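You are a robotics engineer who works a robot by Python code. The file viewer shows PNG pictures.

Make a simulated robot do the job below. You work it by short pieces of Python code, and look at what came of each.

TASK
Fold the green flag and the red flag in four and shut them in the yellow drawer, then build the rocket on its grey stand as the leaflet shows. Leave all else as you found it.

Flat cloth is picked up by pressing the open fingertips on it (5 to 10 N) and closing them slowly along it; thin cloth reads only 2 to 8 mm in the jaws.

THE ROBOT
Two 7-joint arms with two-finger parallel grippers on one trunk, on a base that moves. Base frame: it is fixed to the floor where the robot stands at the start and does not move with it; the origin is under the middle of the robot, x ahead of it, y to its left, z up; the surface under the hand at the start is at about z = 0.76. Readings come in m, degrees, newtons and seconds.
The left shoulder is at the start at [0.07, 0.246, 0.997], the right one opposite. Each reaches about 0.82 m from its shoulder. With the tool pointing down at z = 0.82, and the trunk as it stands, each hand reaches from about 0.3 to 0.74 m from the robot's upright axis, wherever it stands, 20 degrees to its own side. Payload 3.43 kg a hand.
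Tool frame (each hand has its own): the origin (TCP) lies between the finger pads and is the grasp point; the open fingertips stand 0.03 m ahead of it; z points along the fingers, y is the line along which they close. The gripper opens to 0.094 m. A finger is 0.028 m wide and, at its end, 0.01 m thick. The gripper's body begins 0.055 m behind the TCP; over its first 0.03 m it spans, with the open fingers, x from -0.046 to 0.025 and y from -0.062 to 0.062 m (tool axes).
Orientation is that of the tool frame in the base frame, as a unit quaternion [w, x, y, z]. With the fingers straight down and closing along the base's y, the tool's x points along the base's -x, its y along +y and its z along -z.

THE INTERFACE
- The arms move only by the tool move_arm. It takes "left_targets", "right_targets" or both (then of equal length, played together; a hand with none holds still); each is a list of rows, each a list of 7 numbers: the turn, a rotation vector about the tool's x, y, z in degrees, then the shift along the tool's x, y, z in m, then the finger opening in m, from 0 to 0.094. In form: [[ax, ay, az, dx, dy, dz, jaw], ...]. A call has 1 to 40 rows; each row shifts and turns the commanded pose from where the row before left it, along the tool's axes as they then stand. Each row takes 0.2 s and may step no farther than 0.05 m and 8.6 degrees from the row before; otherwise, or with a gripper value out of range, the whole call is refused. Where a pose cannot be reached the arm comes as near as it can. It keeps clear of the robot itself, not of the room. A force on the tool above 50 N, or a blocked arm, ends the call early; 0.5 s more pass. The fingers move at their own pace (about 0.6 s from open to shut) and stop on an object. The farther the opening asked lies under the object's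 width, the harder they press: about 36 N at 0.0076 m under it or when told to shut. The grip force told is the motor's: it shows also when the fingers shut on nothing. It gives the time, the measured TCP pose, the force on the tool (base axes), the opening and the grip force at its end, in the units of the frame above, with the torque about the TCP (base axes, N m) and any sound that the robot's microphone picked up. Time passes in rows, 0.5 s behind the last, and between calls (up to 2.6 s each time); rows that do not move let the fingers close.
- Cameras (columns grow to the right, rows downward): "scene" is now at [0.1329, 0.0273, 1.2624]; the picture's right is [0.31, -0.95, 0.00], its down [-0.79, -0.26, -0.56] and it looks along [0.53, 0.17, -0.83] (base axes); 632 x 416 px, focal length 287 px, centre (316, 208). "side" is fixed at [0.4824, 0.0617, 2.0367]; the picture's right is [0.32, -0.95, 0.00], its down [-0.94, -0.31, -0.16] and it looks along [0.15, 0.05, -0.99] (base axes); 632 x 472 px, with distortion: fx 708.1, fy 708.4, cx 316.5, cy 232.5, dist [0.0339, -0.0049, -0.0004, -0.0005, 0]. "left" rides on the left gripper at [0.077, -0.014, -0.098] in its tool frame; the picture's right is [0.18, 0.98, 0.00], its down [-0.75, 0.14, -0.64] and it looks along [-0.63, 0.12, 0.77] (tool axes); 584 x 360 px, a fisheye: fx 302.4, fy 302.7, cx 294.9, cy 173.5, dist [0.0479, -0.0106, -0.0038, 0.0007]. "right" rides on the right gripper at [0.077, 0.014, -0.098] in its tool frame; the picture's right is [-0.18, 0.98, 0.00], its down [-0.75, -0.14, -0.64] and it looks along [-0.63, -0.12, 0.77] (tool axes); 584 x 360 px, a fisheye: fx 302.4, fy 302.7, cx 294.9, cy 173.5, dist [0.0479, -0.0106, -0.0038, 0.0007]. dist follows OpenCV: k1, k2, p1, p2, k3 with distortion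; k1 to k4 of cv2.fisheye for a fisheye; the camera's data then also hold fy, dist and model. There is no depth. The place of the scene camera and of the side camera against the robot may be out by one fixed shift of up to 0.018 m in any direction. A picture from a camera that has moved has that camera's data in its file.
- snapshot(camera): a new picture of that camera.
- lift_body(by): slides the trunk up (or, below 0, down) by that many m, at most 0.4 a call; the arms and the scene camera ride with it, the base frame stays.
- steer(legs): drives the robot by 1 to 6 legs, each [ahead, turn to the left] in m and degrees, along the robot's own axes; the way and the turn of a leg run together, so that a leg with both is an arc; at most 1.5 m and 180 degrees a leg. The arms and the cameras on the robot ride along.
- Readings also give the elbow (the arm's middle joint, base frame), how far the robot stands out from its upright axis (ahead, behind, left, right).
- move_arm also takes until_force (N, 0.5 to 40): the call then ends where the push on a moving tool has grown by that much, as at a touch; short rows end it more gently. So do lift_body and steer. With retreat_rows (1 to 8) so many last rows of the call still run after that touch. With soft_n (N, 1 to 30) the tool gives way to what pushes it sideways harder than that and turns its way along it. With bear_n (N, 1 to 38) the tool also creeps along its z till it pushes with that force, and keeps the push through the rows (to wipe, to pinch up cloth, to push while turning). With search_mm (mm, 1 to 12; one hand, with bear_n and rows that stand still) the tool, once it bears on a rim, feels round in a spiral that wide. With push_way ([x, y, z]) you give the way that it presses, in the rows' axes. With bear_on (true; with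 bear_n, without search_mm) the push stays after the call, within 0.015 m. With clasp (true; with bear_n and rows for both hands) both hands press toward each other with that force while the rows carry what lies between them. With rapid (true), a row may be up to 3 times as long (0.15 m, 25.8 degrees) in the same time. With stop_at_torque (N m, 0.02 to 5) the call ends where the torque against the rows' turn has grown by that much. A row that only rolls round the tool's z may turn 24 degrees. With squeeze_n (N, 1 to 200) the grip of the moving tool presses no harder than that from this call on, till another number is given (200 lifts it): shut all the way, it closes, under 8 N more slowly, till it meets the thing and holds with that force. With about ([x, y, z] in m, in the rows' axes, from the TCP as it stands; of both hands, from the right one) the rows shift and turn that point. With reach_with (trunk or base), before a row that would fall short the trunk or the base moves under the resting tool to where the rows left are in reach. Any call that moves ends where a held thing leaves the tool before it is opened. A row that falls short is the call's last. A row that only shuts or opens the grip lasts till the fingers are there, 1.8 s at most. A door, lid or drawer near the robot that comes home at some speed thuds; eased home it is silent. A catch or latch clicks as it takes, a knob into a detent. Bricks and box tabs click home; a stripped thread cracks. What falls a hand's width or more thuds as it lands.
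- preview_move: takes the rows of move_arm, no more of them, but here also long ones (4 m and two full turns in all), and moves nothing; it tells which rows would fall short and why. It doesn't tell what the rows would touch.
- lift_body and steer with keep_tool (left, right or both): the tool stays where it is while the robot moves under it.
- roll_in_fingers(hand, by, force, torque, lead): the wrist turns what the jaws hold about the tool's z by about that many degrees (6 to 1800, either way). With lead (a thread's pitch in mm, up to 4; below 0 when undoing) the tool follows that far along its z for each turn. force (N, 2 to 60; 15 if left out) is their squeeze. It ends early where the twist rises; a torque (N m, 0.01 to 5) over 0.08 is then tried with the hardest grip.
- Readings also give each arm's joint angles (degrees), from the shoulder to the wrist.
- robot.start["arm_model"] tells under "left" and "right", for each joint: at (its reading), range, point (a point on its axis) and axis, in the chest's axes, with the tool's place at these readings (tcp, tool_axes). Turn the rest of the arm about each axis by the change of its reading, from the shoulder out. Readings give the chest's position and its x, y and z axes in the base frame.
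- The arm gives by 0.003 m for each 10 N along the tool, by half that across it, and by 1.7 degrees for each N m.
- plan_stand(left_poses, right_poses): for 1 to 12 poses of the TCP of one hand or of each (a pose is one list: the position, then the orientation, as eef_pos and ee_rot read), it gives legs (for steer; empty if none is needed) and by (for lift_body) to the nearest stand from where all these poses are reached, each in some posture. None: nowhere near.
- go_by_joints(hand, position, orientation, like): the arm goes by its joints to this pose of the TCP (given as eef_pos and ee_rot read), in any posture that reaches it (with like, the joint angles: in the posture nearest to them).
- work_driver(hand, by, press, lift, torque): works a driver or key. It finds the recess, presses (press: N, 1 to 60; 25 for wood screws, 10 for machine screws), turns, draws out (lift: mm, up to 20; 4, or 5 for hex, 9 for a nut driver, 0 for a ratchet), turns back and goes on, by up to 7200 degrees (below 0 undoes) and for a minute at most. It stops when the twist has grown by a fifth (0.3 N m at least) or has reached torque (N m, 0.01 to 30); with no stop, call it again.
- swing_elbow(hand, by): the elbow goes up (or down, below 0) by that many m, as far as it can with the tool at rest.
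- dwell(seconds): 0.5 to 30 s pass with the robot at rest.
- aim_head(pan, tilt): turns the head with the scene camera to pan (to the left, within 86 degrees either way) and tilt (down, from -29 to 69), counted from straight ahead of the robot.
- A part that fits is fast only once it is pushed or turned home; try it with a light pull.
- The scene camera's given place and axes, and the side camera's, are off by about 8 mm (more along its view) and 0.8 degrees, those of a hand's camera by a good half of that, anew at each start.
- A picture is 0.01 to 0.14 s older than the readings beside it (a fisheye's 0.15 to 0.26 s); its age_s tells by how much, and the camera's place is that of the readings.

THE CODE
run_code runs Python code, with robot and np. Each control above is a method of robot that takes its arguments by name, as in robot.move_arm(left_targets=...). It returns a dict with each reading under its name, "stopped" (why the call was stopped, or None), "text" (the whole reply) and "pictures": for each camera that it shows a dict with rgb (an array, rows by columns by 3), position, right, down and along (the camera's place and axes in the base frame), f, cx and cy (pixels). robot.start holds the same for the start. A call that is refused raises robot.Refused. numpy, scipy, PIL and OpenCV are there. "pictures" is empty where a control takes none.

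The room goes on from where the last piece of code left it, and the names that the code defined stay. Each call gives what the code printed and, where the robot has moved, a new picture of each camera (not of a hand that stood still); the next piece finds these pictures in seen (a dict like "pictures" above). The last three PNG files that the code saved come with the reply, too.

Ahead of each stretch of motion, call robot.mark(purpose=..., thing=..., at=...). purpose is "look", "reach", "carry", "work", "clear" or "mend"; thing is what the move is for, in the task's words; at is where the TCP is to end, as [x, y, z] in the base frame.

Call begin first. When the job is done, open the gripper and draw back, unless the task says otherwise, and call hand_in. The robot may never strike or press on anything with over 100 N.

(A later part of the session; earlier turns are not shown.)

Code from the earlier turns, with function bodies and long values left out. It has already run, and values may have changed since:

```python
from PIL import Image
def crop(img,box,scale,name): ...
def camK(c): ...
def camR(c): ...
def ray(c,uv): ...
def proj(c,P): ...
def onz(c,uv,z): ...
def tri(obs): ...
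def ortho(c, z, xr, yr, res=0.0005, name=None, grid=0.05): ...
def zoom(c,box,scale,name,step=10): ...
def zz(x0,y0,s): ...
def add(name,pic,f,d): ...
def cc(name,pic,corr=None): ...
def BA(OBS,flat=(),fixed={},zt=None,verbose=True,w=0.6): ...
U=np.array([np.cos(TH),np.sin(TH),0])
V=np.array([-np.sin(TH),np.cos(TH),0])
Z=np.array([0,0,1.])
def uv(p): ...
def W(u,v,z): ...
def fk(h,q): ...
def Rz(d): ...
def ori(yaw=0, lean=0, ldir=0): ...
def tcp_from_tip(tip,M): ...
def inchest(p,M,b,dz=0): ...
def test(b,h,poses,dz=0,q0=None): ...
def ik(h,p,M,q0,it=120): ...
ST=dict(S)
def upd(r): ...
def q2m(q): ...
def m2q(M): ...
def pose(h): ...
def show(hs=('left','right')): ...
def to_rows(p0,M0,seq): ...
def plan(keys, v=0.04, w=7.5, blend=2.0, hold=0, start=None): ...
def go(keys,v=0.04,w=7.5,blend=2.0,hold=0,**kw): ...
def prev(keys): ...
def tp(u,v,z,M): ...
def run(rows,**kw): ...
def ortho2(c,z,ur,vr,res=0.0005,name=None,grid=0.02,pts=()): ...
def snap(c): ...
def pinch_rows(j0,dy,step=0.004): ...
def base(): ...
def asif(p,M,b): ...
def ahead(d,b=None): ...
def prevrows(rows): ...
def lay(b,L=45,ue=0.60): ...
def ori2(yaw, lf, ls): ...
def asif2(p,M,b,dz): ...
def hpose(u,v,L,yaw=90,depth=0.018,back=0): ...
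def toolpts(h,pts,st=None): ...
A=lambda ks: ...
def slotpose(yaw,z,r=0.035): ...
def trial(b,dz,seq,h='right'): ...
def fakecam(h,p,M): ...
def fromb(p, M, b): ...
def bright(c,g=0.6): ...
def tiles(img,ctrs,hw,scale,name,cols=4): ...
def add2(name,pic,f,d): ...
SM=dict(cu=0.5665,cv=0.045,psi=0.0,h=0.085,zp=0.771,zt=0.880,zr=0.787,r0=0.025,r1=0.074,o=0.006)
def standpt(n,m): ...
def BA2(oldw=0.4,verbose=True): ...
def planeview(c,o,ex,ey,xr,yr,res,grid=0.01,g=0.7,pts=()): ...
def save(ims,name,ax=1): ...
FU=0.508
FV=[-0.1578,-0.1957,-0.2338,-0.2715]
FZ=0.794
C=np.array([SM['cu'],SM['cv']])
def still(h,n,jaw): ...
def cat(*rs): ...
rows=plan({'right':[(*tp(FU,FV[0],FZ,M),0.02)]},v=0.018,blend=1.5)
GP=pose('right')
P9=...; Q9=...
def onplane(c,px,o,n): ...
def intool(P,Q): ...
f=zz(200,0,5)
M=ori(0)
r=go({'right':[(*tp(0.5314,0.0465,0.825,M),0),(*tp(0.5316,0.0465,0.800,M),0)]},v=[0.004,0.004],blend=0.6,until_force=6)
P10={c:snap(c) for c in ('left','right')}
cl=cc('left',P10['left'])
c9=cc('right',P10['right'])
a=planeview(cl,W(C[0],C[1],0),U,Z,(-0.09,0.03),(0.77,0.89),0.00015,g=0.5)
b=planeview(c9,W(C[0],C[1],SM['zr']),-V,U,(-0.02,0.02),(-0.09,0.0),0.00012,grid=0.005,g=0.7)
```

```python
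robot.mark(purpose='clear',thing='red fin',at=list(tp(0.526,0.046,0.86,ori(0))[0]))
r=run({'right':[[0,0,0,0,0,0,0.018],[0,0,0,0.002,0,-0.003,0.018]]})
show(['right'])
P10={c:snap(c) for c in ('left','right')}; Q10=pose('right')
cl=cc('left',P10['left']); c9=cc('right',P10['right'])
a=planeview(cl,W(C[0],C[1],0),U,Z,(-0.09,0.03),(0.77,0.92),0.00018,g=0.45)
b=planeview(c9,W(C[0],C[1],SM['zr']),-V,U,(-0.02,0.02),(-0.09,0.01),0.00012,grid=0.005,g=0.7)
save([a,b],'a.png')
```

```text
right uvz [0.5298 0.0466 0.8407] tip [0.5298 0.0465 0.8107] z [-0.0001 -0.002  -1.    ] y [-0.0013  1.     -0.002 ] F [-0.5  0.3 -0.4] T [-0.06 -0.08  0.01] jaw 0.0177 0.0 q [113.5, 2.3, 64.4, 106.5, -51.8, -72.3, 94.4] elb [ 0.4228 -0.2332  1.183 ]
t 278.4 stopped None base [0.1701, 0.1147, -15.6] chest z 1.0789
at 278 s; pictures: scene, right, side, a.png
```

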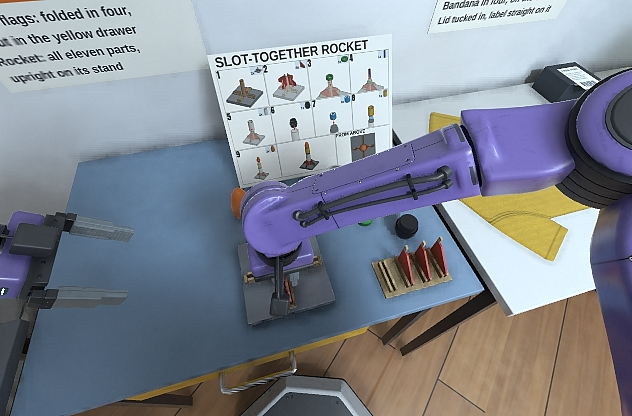

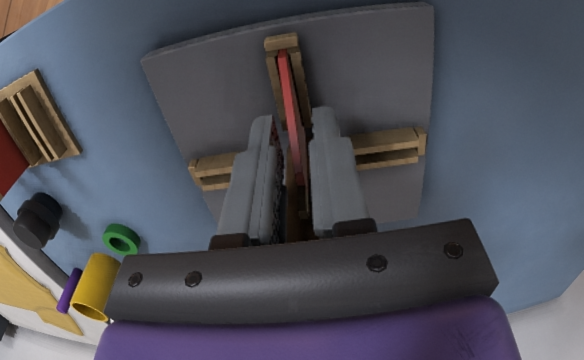

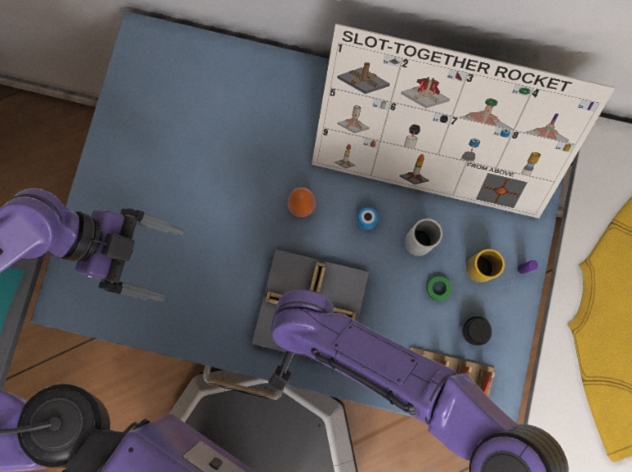

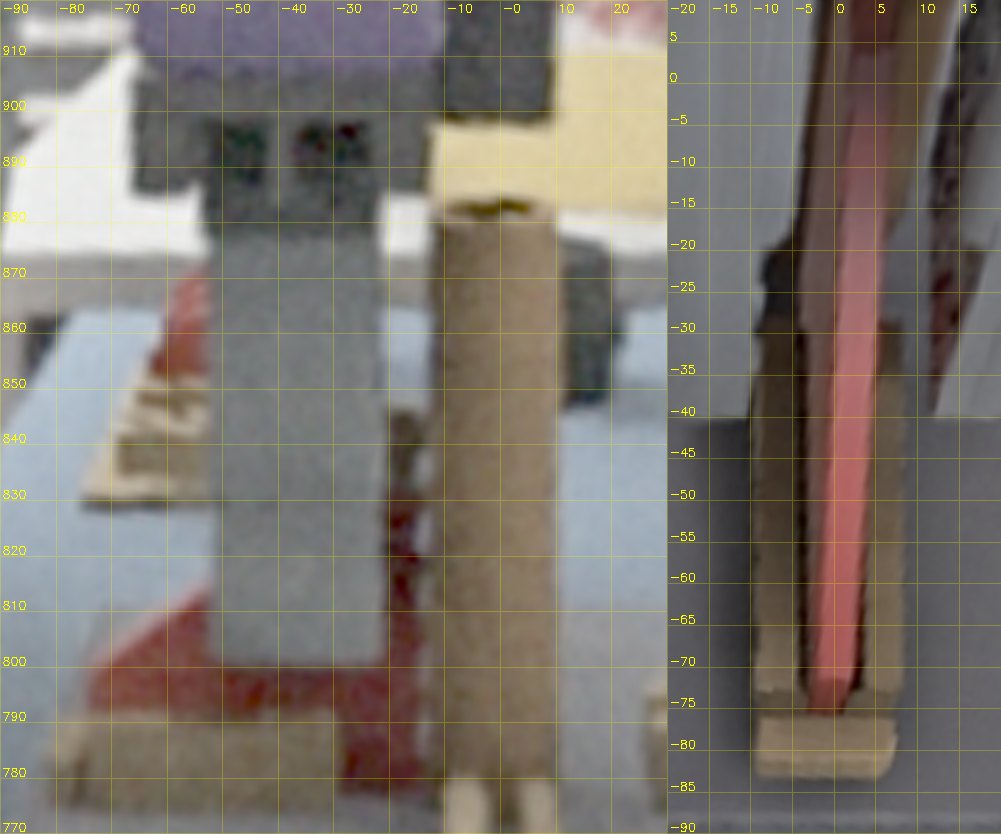

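```python
def fetch_fin(i,via,yaw,carry):
    M=ori(0)
    keys={'right':via+[(*tp(FU,FV[i]+0.004,0.868,M),0.02),(*tp(FU,FV[i],0.85,M),0.02),(*tp(FU,FV[i],FZ,M),0.02)]}
    ck=[(*tp(FU,FV[i],0.84,M),0)]+[(*k,0) for k in carry]+[(*slotpose(yaw,0.833,0.039),0)]
    t=prev({'right':keys['right']+ck}); print(t)
    if 'every row' not in t: return False
    robot.mark(purpose='reach',thing='red fin',at=list(tp(FU,FV[i],FZ,M)[0]))
    rows=plan(keys,v=[0.025]+[0.04]*len(via)+[0.02,0.018],w=8,blend=1.5,hold=1)
    r=run(rows); show(['right'])
    if r['bad']: return False
    r=run(still('right',1,0.0)); show(['right'])
    global GP; GP=pose('right')
    if r['bad'] or not 0.001<ST['right_opening']<0.007: return False
    robot.mark(purpose='carry',thing='red fin',at=list(slotpose(yaw,0.806,0.0364)[0]))
    r=go({'right':ck},v=[0.018]+[0.04]*len(carry)+[0.02],w=8,hold=1); show(['right'])
    return not r['bad']
def finview(yaw):
    global PF,QF
    PF={c:snap(c) for c in ('left','right')}; QF=pose('right')
    cl=cc('left',PF['left']); c9=cc('right',PF['right']); fw=Rz(yaw)@U; rt=-(Rz(yaw)@V)
    a=planeview(cl,W(C[0],C[1],0),U,Z,(-0.085,0.085),(0.77,0.89),0.0002,g=0.5)
    b=planeview(c9,W(C[0],C[1],SM['zr']),rt,fw,(-0.02,0.02),(-0.09,0.0),0.00012,grid=0.005,g=0.7)
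    save([a,b],'a.png'); d=QF[0]+0.03*QF[1][:,2]-W(C[0],C[1],0)
    print('tip: right %.4f  forward %.4f  z %.4f'%(d@rt,d@fw,d[2]),'lean',QF[1][:,2]@rt,QF[1][:,2]@fw,'yaw err',np.degrees(QF[1][:,1]@fw))
ok=fetch_fin(1,[(*tp(0.525,0.046,0.868,ori(0)),0.02)],90,[tp(0.545,-0.07,0.85,ori(70)),slotpose(90,0.845,0.05)])
if ok: finview(90); zoom(PF['right'],(140,0,440,220),4,'b.png')
```

```text
every row is in reach
right uvz [ 0.5071 -0.1959  0.8229] tip [ 0.5071 -0.1957  0.7929] z [ 0.0002  0.006  -1.    ] y [0.0067 1.     0.006 ] F [-0.8  0.1 -0.3] T [ 0.   -0.12  0.02] jaw 0.0207 0.1 q [114.7, 47.0, 52.1, 122.6, -63.9, -76.6, 71.1] elb [ 0.2863 -0.4085  1.152 ]
t 281.8 stopped None base [0.17, 0.1147, -15.6] chest z 1.0788
  >> left_mean force: [2.23, -2.04, 0.49] | right_mean force: [-0.63, -0.08, 0.16]
right uvz [ 0.5072 -0.1959  0.8227] tip [ 0.5072 -0.1957  0.7927] z [ 0.0002  0.006  -1.    ] y [0.0067 1.     0.006 ] F [-0.6 -0.1  0.1] T [ 0.   -0.09  0.02] jaw 0.0066 35.8 q [114.6, 47.0, 52.1, 122.5, -63.9, -76.6, 71.1] elb [ 0.2864 -0.4075  1.152 ]
t 282.3 stopped None base [0.17, 0.1147, -15.6] chest z 1.0788
right uvz [0.5656 0.0061 0.8626] tip [0.5656 0.006  0.8326] z [-0.0016 -0.0042 -1.    ] y [-1.     -0.0031  0.0016] F [-0.1  0.1  0.1] T [-0.02  0.01  0.01] jaw 0.0063 36.3 q [101.9, 12.6, 75.3, 103.1, -54.3, -90.7, 4.8] elb [ 0.4169 -0.2849  1.13  ]
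t 286.2 stopped None base [0.17, 0.1147, -15.6] chest z 1.078
tip: right -0.0009  forward -0.0391  z 0.8326 lean -0.0015652935260525027 -0.00418971561348997 yaw err -0.17795298180869587
at 286 s; pictures: scene, right, side, a.png, b.png
```

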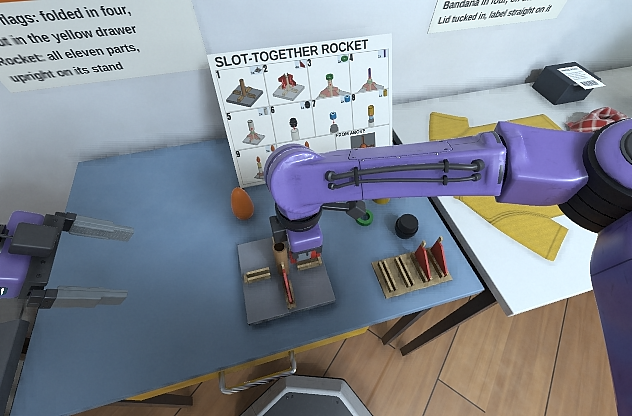

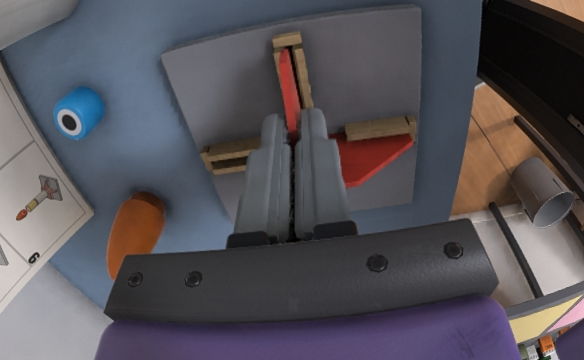

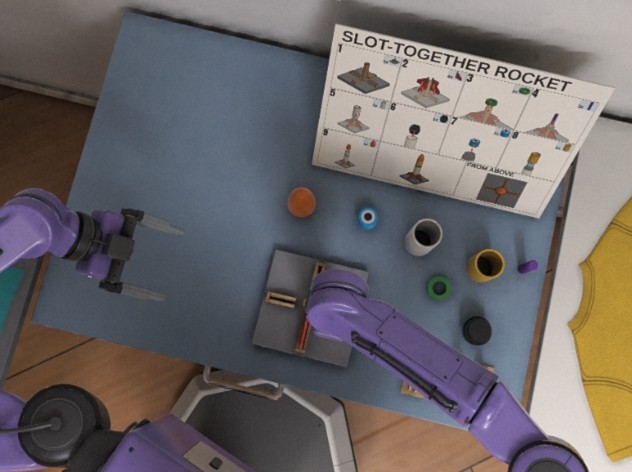

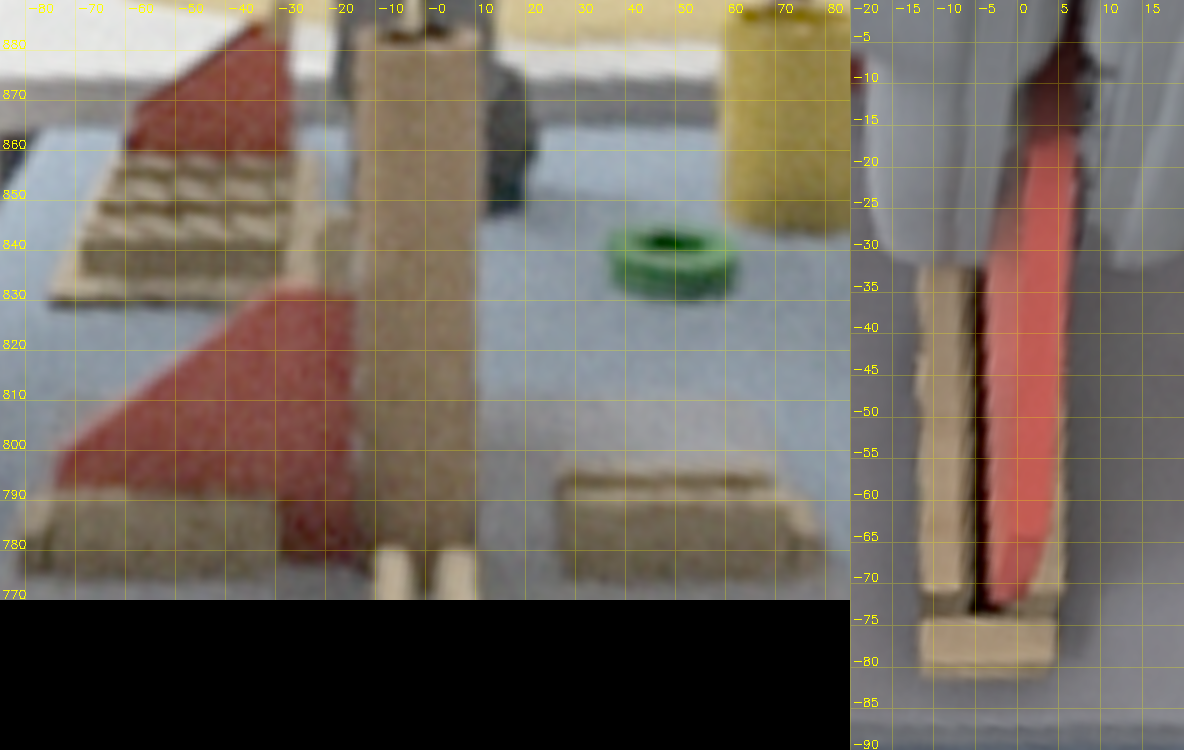

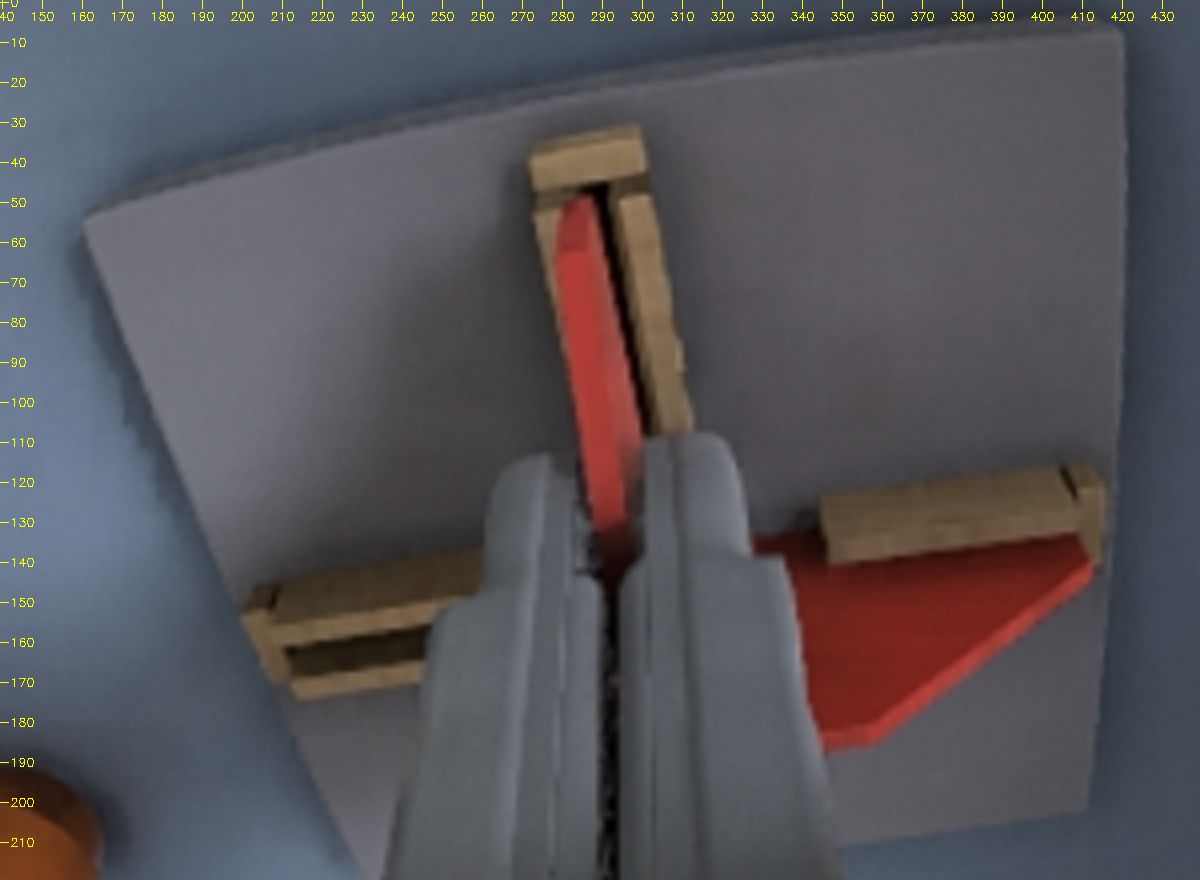

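```python
zoom(PF['right'],(260,25,320,125),10,'a.png',step=5)
zoom(P9['right'],(260,25,320,125),10,'b.png',step=5)
save([np.array(Image.open('a.png')),np.array(Image.open('b.png'))],'a.png')
```

```text
at 286 s; pictures: b.png, a.png
```

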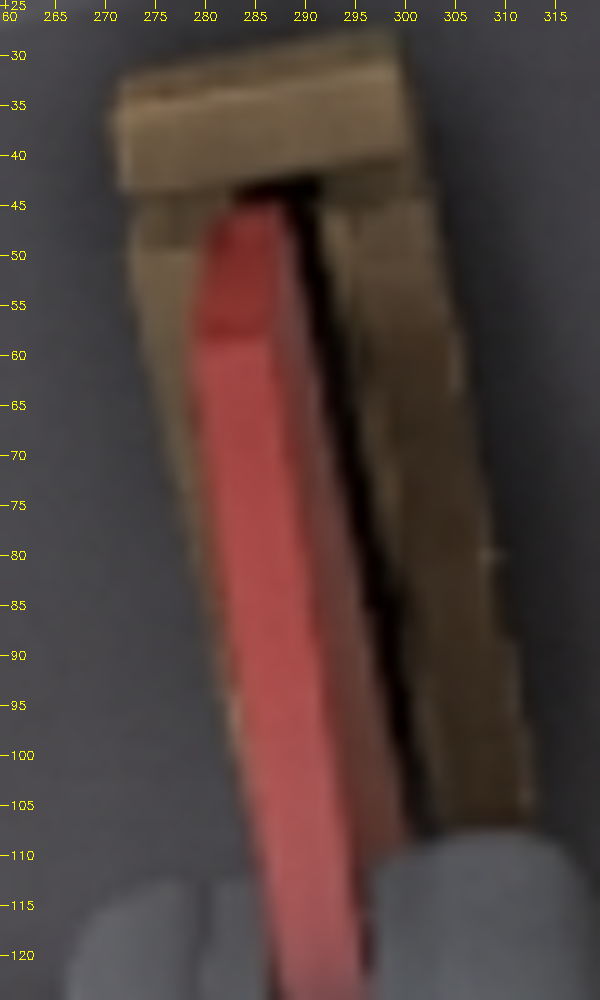

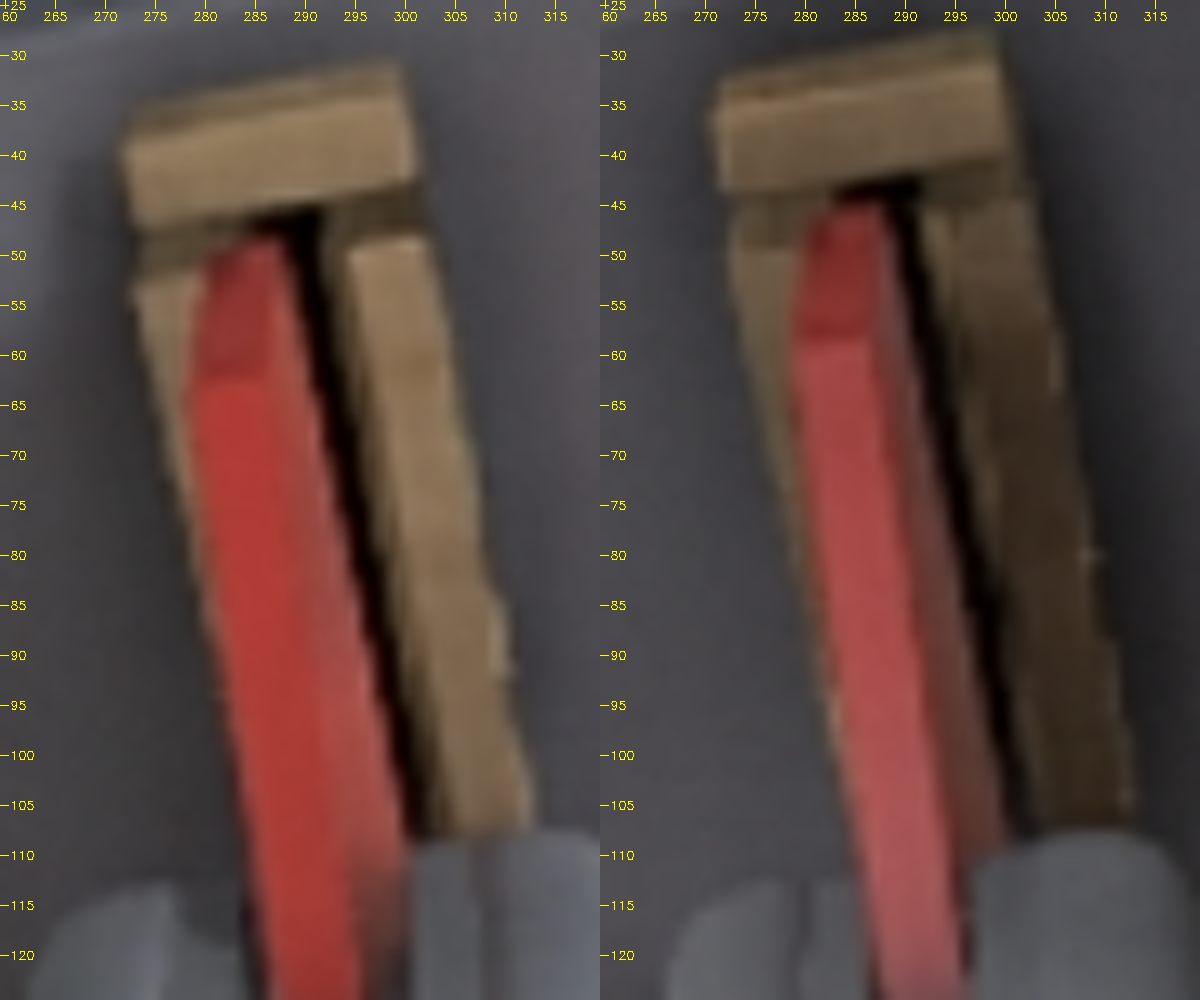

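```python
def seat_fin(yaw,right,fwd,ztop=0.826,zend=0.799):
    fw=Rz(yaw)@U; rt=-(Rz(yaw)@V); M=ori(yaw); o=W(C[0],C[1],0)+rt*right+fw*fwd
    r=go({'right':[(tcp_from_tip(o+ztop*Z-fw*0.0003,M),M,0),(tcp_from_tip(o+zend*Z,M),M,0)]},v=[0.004,0.004],blend=0.6,until_force=6)
    show(['right']); finview(yaw); return r
r=seat_fin(90,-0.0025,-0.036)
```

```text
>> stopped in row 10 (right hand): the force on the tool changed by as much as was asked; the commanded pose now lies on the row's line, as far along as the tool got
STOPPED stopped in row 10 (right hand): the force on the tool changed by as much as was asked; the commanded pose now lies on the row's line, as far along as the tool got
right uvz [0.5643 0.0092 0.8347] tip [0.5643 0.0094 0.8047] z [ 0.0002  0.0057 -1.    ] y [-1.     -0.0003 -0.0002] F [-0.1  0.3  1.1] T [-0.   -0.02  0.  ] jaw 0.0063 35.5 q [99.6, 11.7, 73.0, 102.6, -58.3, -86.8, 4.1] elb [ 0.4212 -0.2812  1.117 ]
t 288.9 stopped stopped in row 10 (right hand): the force on the tool changed by as much as was asked; the commanded pose now lies on the row's line, as far along as the tool got base [0.17, 0.1147, -15.6] chest z 1.0779
tip: right -0.0022  forward -0.0357  z 0.8047 lean 0.00021046735917392816 0.005653772746962357 yaw err -0.016148810210860457
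at 289 s; pictures: scene, right, side, a.png
```

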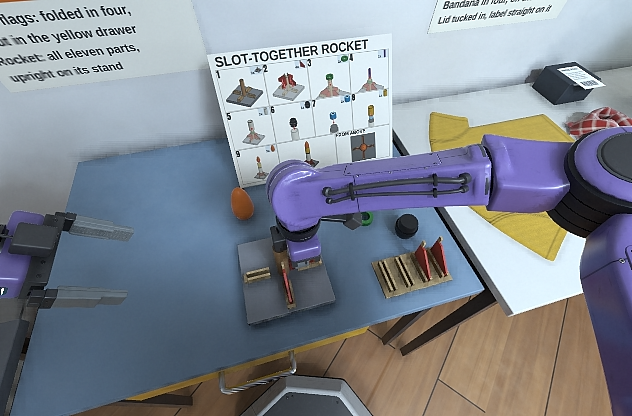

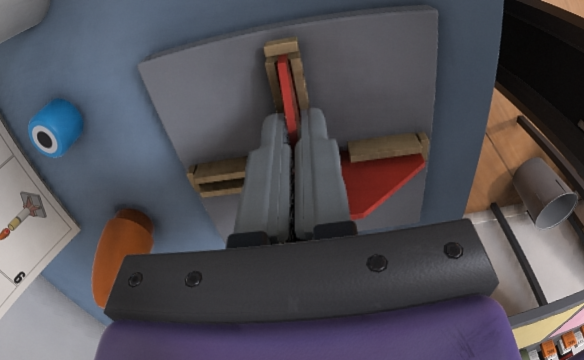

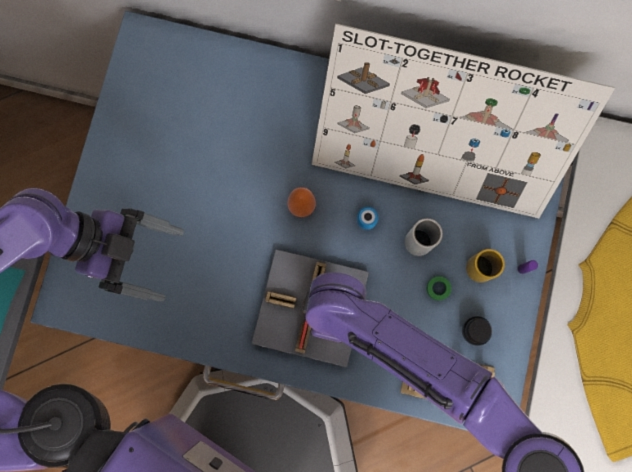

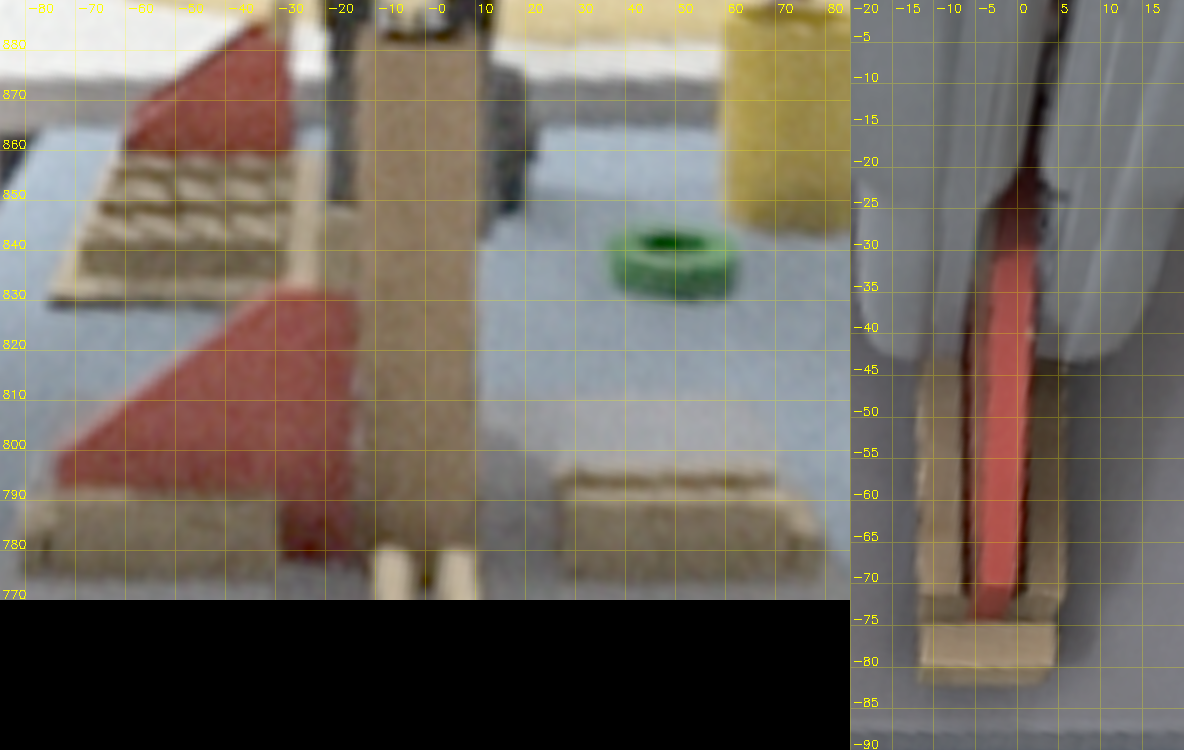

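```python
FZ=0.7975
def release(jaw=0.018):
    return run({'right':[[0,0,0,0,0,0,jaw]]})
robot.mark(purpose='clear',thing='red fin',at=list(slotpose(90,0.868,0.04)[0]))
release()
ok=fetch_fin(2,[(*tp(0.5643,0.006,0.868,ori(90)),0.02)],180,[tp(0.56,-0.12,0.86,ori(75)),tp(0.622,-0.01,0.855,ori(165)),slotpose(180,0.848,0.048)])
if ok: finview(180); zoom(PF['right'],(140,0,440,220),4,'b.png')
```

```text
>> left_mean force: [1.97, -1.58, 0.84] | right_mean force: [-0.22, 0.06, 0.59]
every row is in reach
right uvz [ 0.5079 -0.234   0.8287] tip [ 0.5079 -0.2341  0.7987] z [-0.0002 -0.004  -1.    ] y [ 0.0007  1.     -0.004 ] F [-0.3 -0.1  0.5] T [-0.   -0.04  0.01] jaw 0.0183 0.0 q [117.7, 51.9, 49.2, 121.4, -62.6, -78.1, 64.7] elb [ 0.2615 -0.4187  1.1519]
t 293.9 stopped None base [0.17, 0.1147, -15.6] chest z 1.0782
  >> left_mean force: [1.96, -1.55, 0.94] | right_mean force: [-0.34, 0.26, 0.44]
right uvz [ 0.508  -0.2339  0.8287] tip [ 0.508  -0.234   0.7987] z [ 0.0018 -0.0041 -1.    ] y [ 0.0007  1.     -0.0041] F [-0.2  0.1  0.4] T [ 0.01 -0.02  0.01] jaw 0.0027 35.6 q [117.6, 51.9, 49.2, 121.3, -62.7, -78.1, 64.7] elb [ 0.2615 -0.4187  1.1519]
t 294.4 stopped None base [0.17, 0.1147, -15.6] chest z 1.0782
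right uvz [0.605  0.0454 0.8627] tip [0.6049 0.0454 0.8327] z [-0.0039  0.0021 -1.    ] y [ 0.0013 -1.     -0.0022] F [0.1 0.1 0. ] T [-0.01  0.02  0.01] jaw 0.0027 36.1 q [89.4, 4.1, 86.5, 89.1, -57.5, -104.5, -82.0] elb [ 0.4379 -0.2454  1.074 ]
t 300.5 stopped None base [0.17, 0.1147, -15.6] chest z 1.0786
tip: right 0.0003  forward -0.0384  z 0.8327 lean 0.002145928181259334 0.003925034800369993 yaw err -0.07649573604755854
at 301 s; pictures: scene, right, side, a.png, b.png
```

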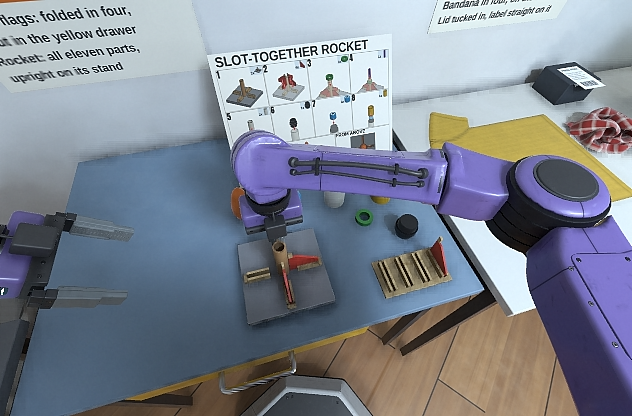

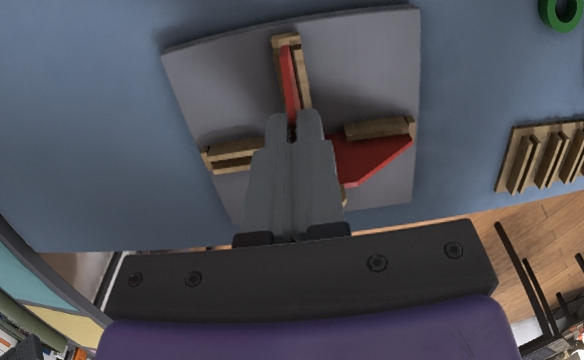

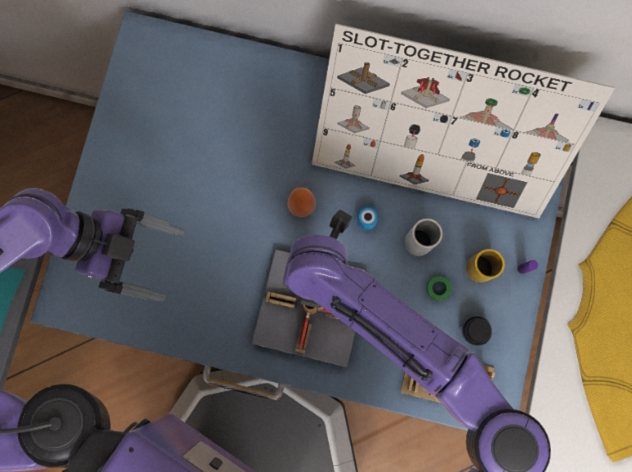

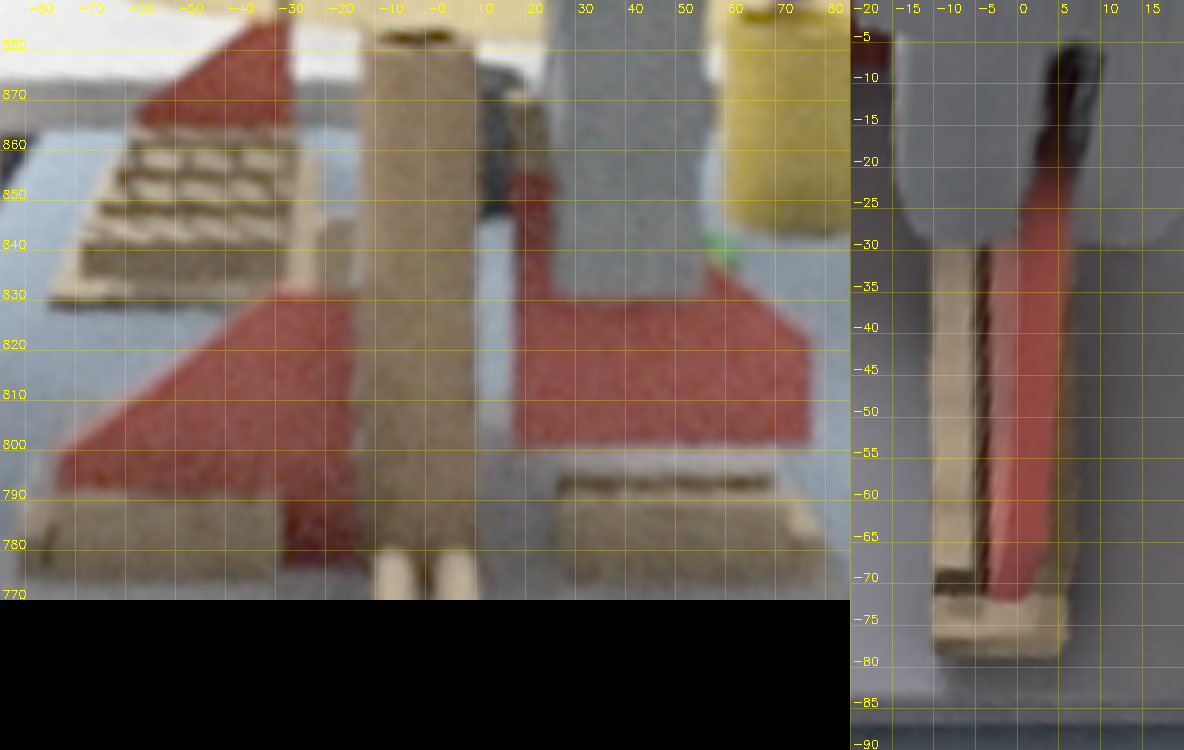

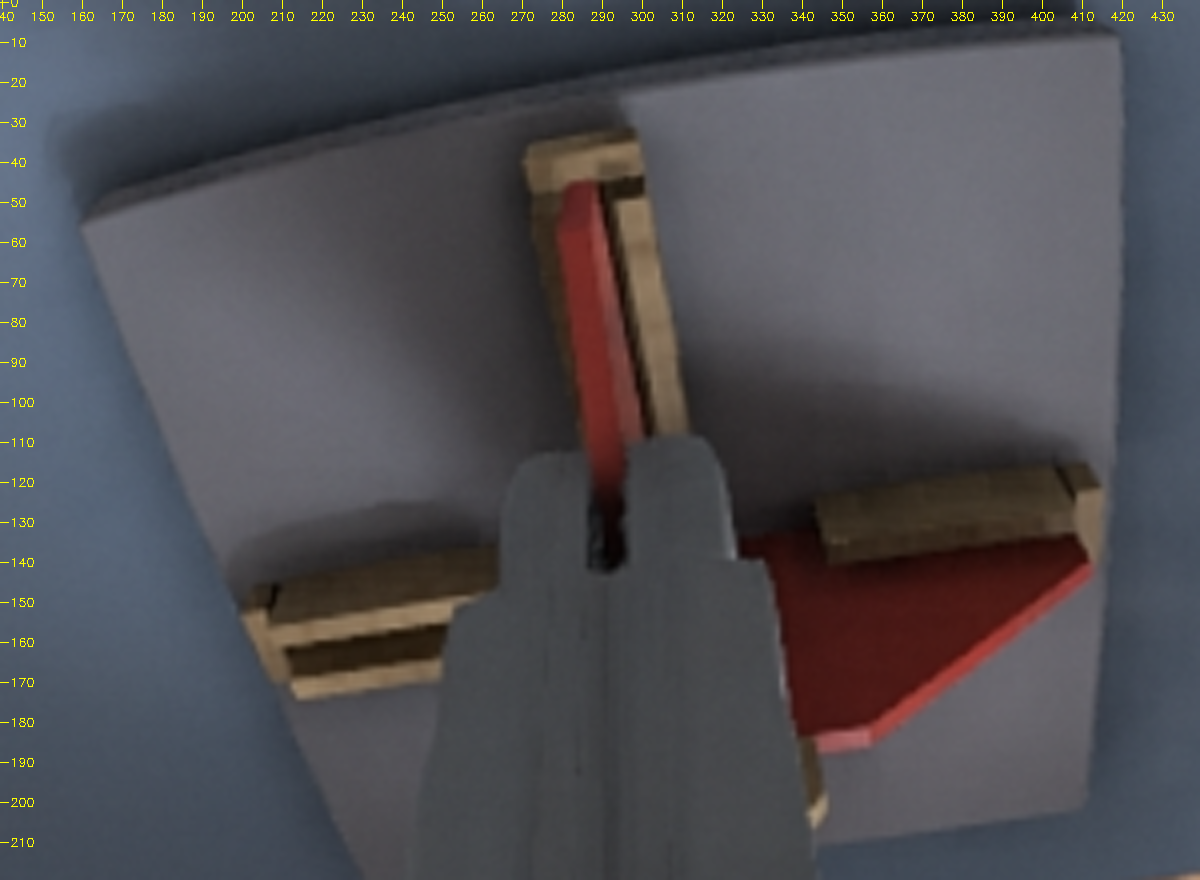

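```python
PH={0:(P9,Q9),180:(PF,QF)}
r=seat_fin(180,-0.0012,-0.0325,ztop=0.830,zend=0.805)
```

```text
>> stopped in row 8 (right hand): the force on the tool changed by as much as was asked; the commanded pose now lies on the row's line, as far along as the tool got
STOPPED stopped in row 8 (right hand): the force on the tool changed by as much as was asked; the commanded pose now lies on the row's line, as far along as the tool got
right uvz [0.5999 0.0448 0.8446] tip [0.6    0.0448 0.8146] z [ 0.0041  0.0019 -1.    ] y [ 0.0013 -1.     -0.0018] F [ 0.6  2.6 -1. ] T [ 0.05 -0.08  0.03] jaw 0.0027 35.7 q [88.3, 4.8, 84.7, 90.6, -60.3, -101.7, -82.3] elb [ 0.4378 -0.2484  1.067 ]
t 302.7 stopped stopped in row 8 (right hand): the force on the tool changed by as much as was asked; the commanded pose now lies on the row's line, as far along as the tool got base [0.17, 0.1147, -15.6] chest z 1.0785
tip: right -0.0003  forward -0.0335  z 0.8146 lean 0.0018524709315403947 -0.0040717634252294636 yaw err -0.07695307554938725
at 303 s; pictures: scene, right, side, a.png
```

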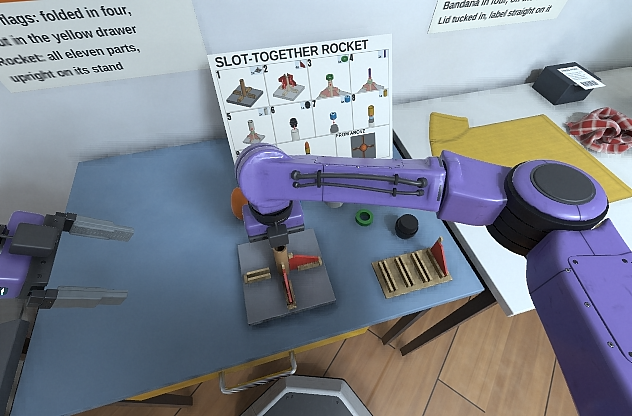

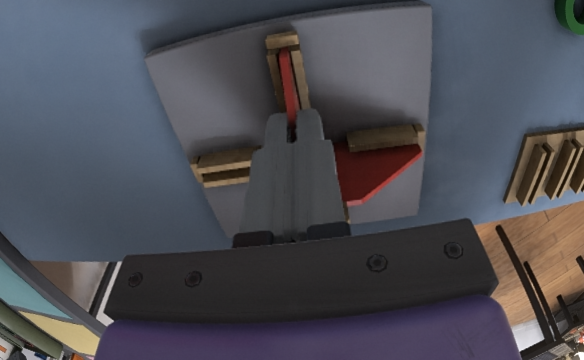

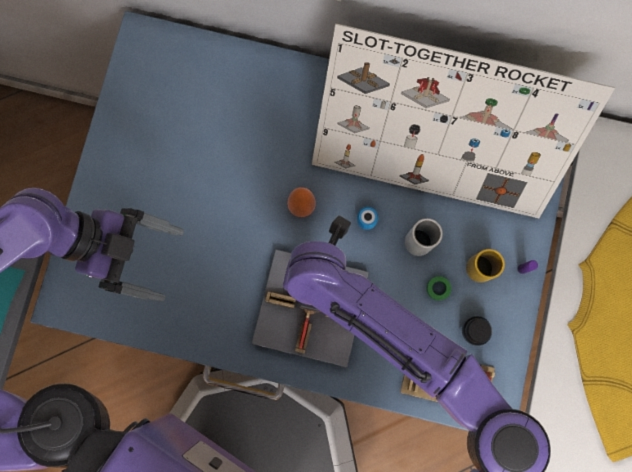

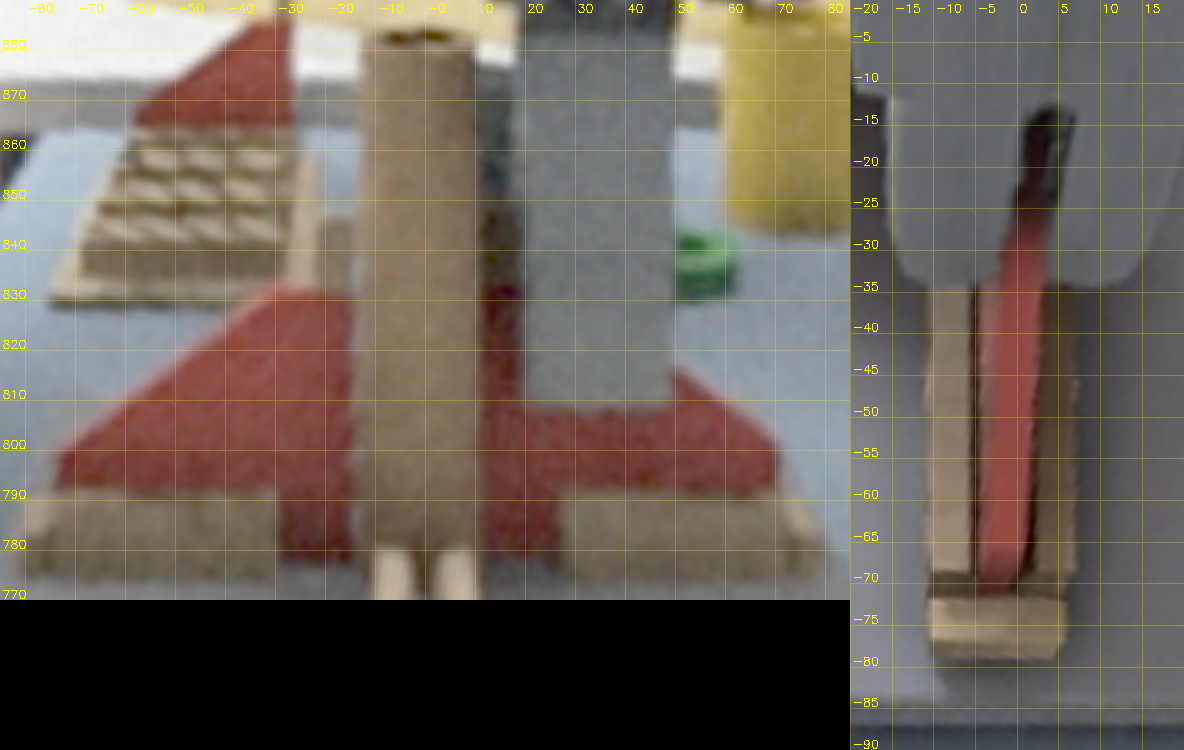

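```python
robot.mark(purpose='clear',thing='red fin',at=list(slotpose(180,0.868,0.04)[0]))
release(); finview(180)
```

```text
>> left_mean force: [1.99, -1.54, 1.2] | right_mean force: [-0.3, 1.13, -0.51]
tip: right -0.0015  forward -0.0334  z 0.8157 lean 0.0018524709315403947 -0.0040717634252294636 yaw err -0.07695307554938725
at 303 s; pictures: scene, right, side, a.png
```

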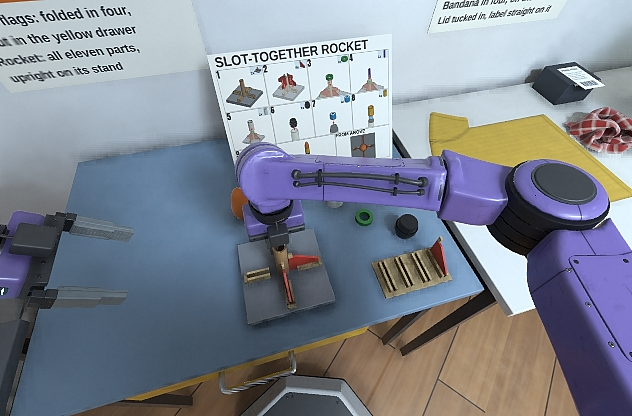

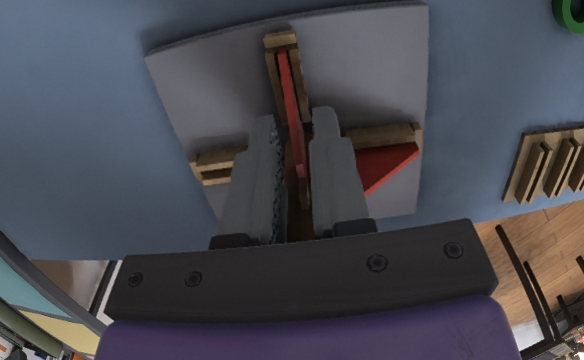

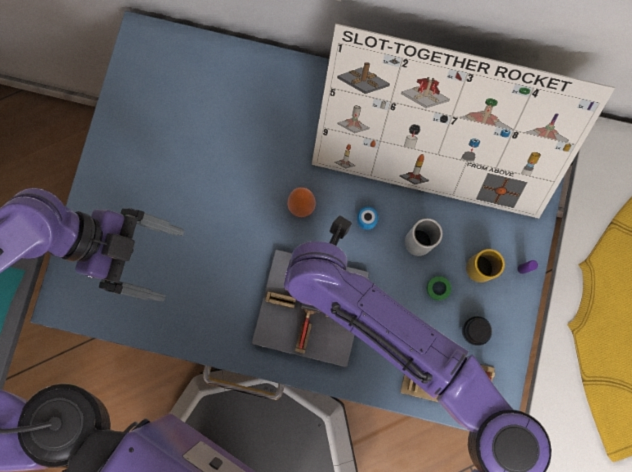

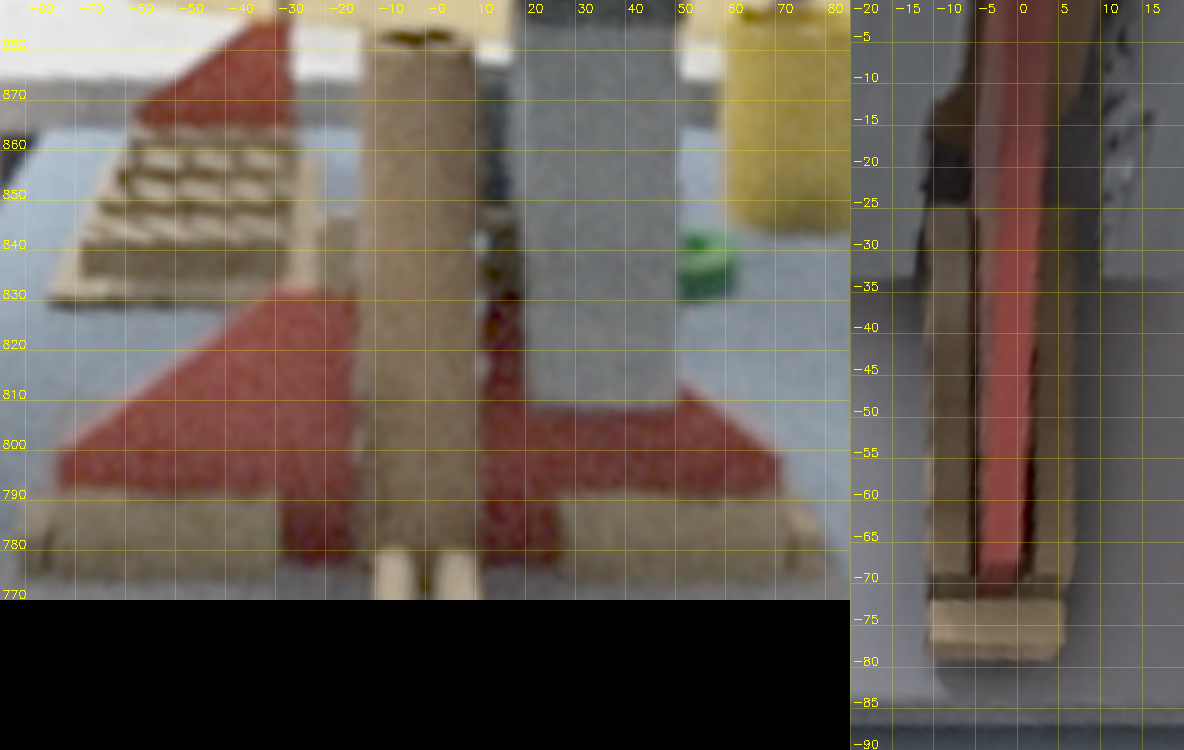

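```python
PH[181]=(PF,QF)
C=np.array([0.5648,0.045])
ok=fetch_fin(3,[(*tp(0.603,0.044,0.87,ori(180)),0.02),(*tp(0.59,-0.07,0.885,ori(115)),0.02)],-90,[tp(0.498,0.025,0.888,ori(-55)),tp(0.54,0.10,0.872,ori(-85)),slotpose(-90,0.852,0.047)])
if ok: finview(-90); zoom(PF['right'],(140,0,440,220),4,'b.png')
```

```text
every row is in reach
right uvz [ 0.5077 -0.2715  0.8295] tip [ 0.5075 -0.2717  0.7995] z [-0.0042 -0.0059 -1.    ] y [-0.0014  1.     -0.0058] F [-0.3  0.4  0.2] T [-0.07 -0.03  0.02] jaw 0.0207 0.0 q [120.9, 55.5, 45.0, 119.0, -61.4, -78.1, 57.7] elb [ 0.2419 -0.4252  1.154 ]
t 310.3 stopped None base [0.17, 0.1147, -15.6] chest z 1.0782
  >> left_mean force: [2.01, -1.57, 1.24] | right_mean force: [-0.38, 0.34, 0.38]
right uvz [ 0.5077 -0.2715  0.8293] tip [ 0.5075 -0.2717  0.7993] z [-0.0042 -0.0059 -1.    ] y [-0.0014  1.     -0.0058] F [-0.6  0.4  0.3] T [-0.07 -0.05  0.02] jaw 0.0027 35.5 q [120.9, 55.5, 45.0, 119.0, -61.5, -78.0, 57.6] elb [ 0.2419 -0.4252  1.153 ]
t 310.9 stopped None base [0.17, 0.1147, -15.6] chest z 1.0782
right uvz [0.5645 0.0843 0.8637] tip [0.5646 0.0843 0.8337] z [ 0.0028 -0.0001 -1.    ] y [ 1.     -0.0025  0.0028] F [0.  0.5 0.3] T [-0.07  0.01  0.03] jaw 0.0027 35.6 q [132.2, -15.6, 53.3, 94.4, -23.3, -59.0, 162.3] elb [ 0.3972 -0.133   1.248 ]
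t 315.1 stopped None base [0.17, 0.1147, -15.6] chest z 1.0783
tip: right 0.0002  forward -0.0393  z 0.8337 lean -0.00282689881356406 0.00010923575312923544 yaw err 0.14578456151496813
at 315 s; pictures: scene, right, side, a.png, b.png
```

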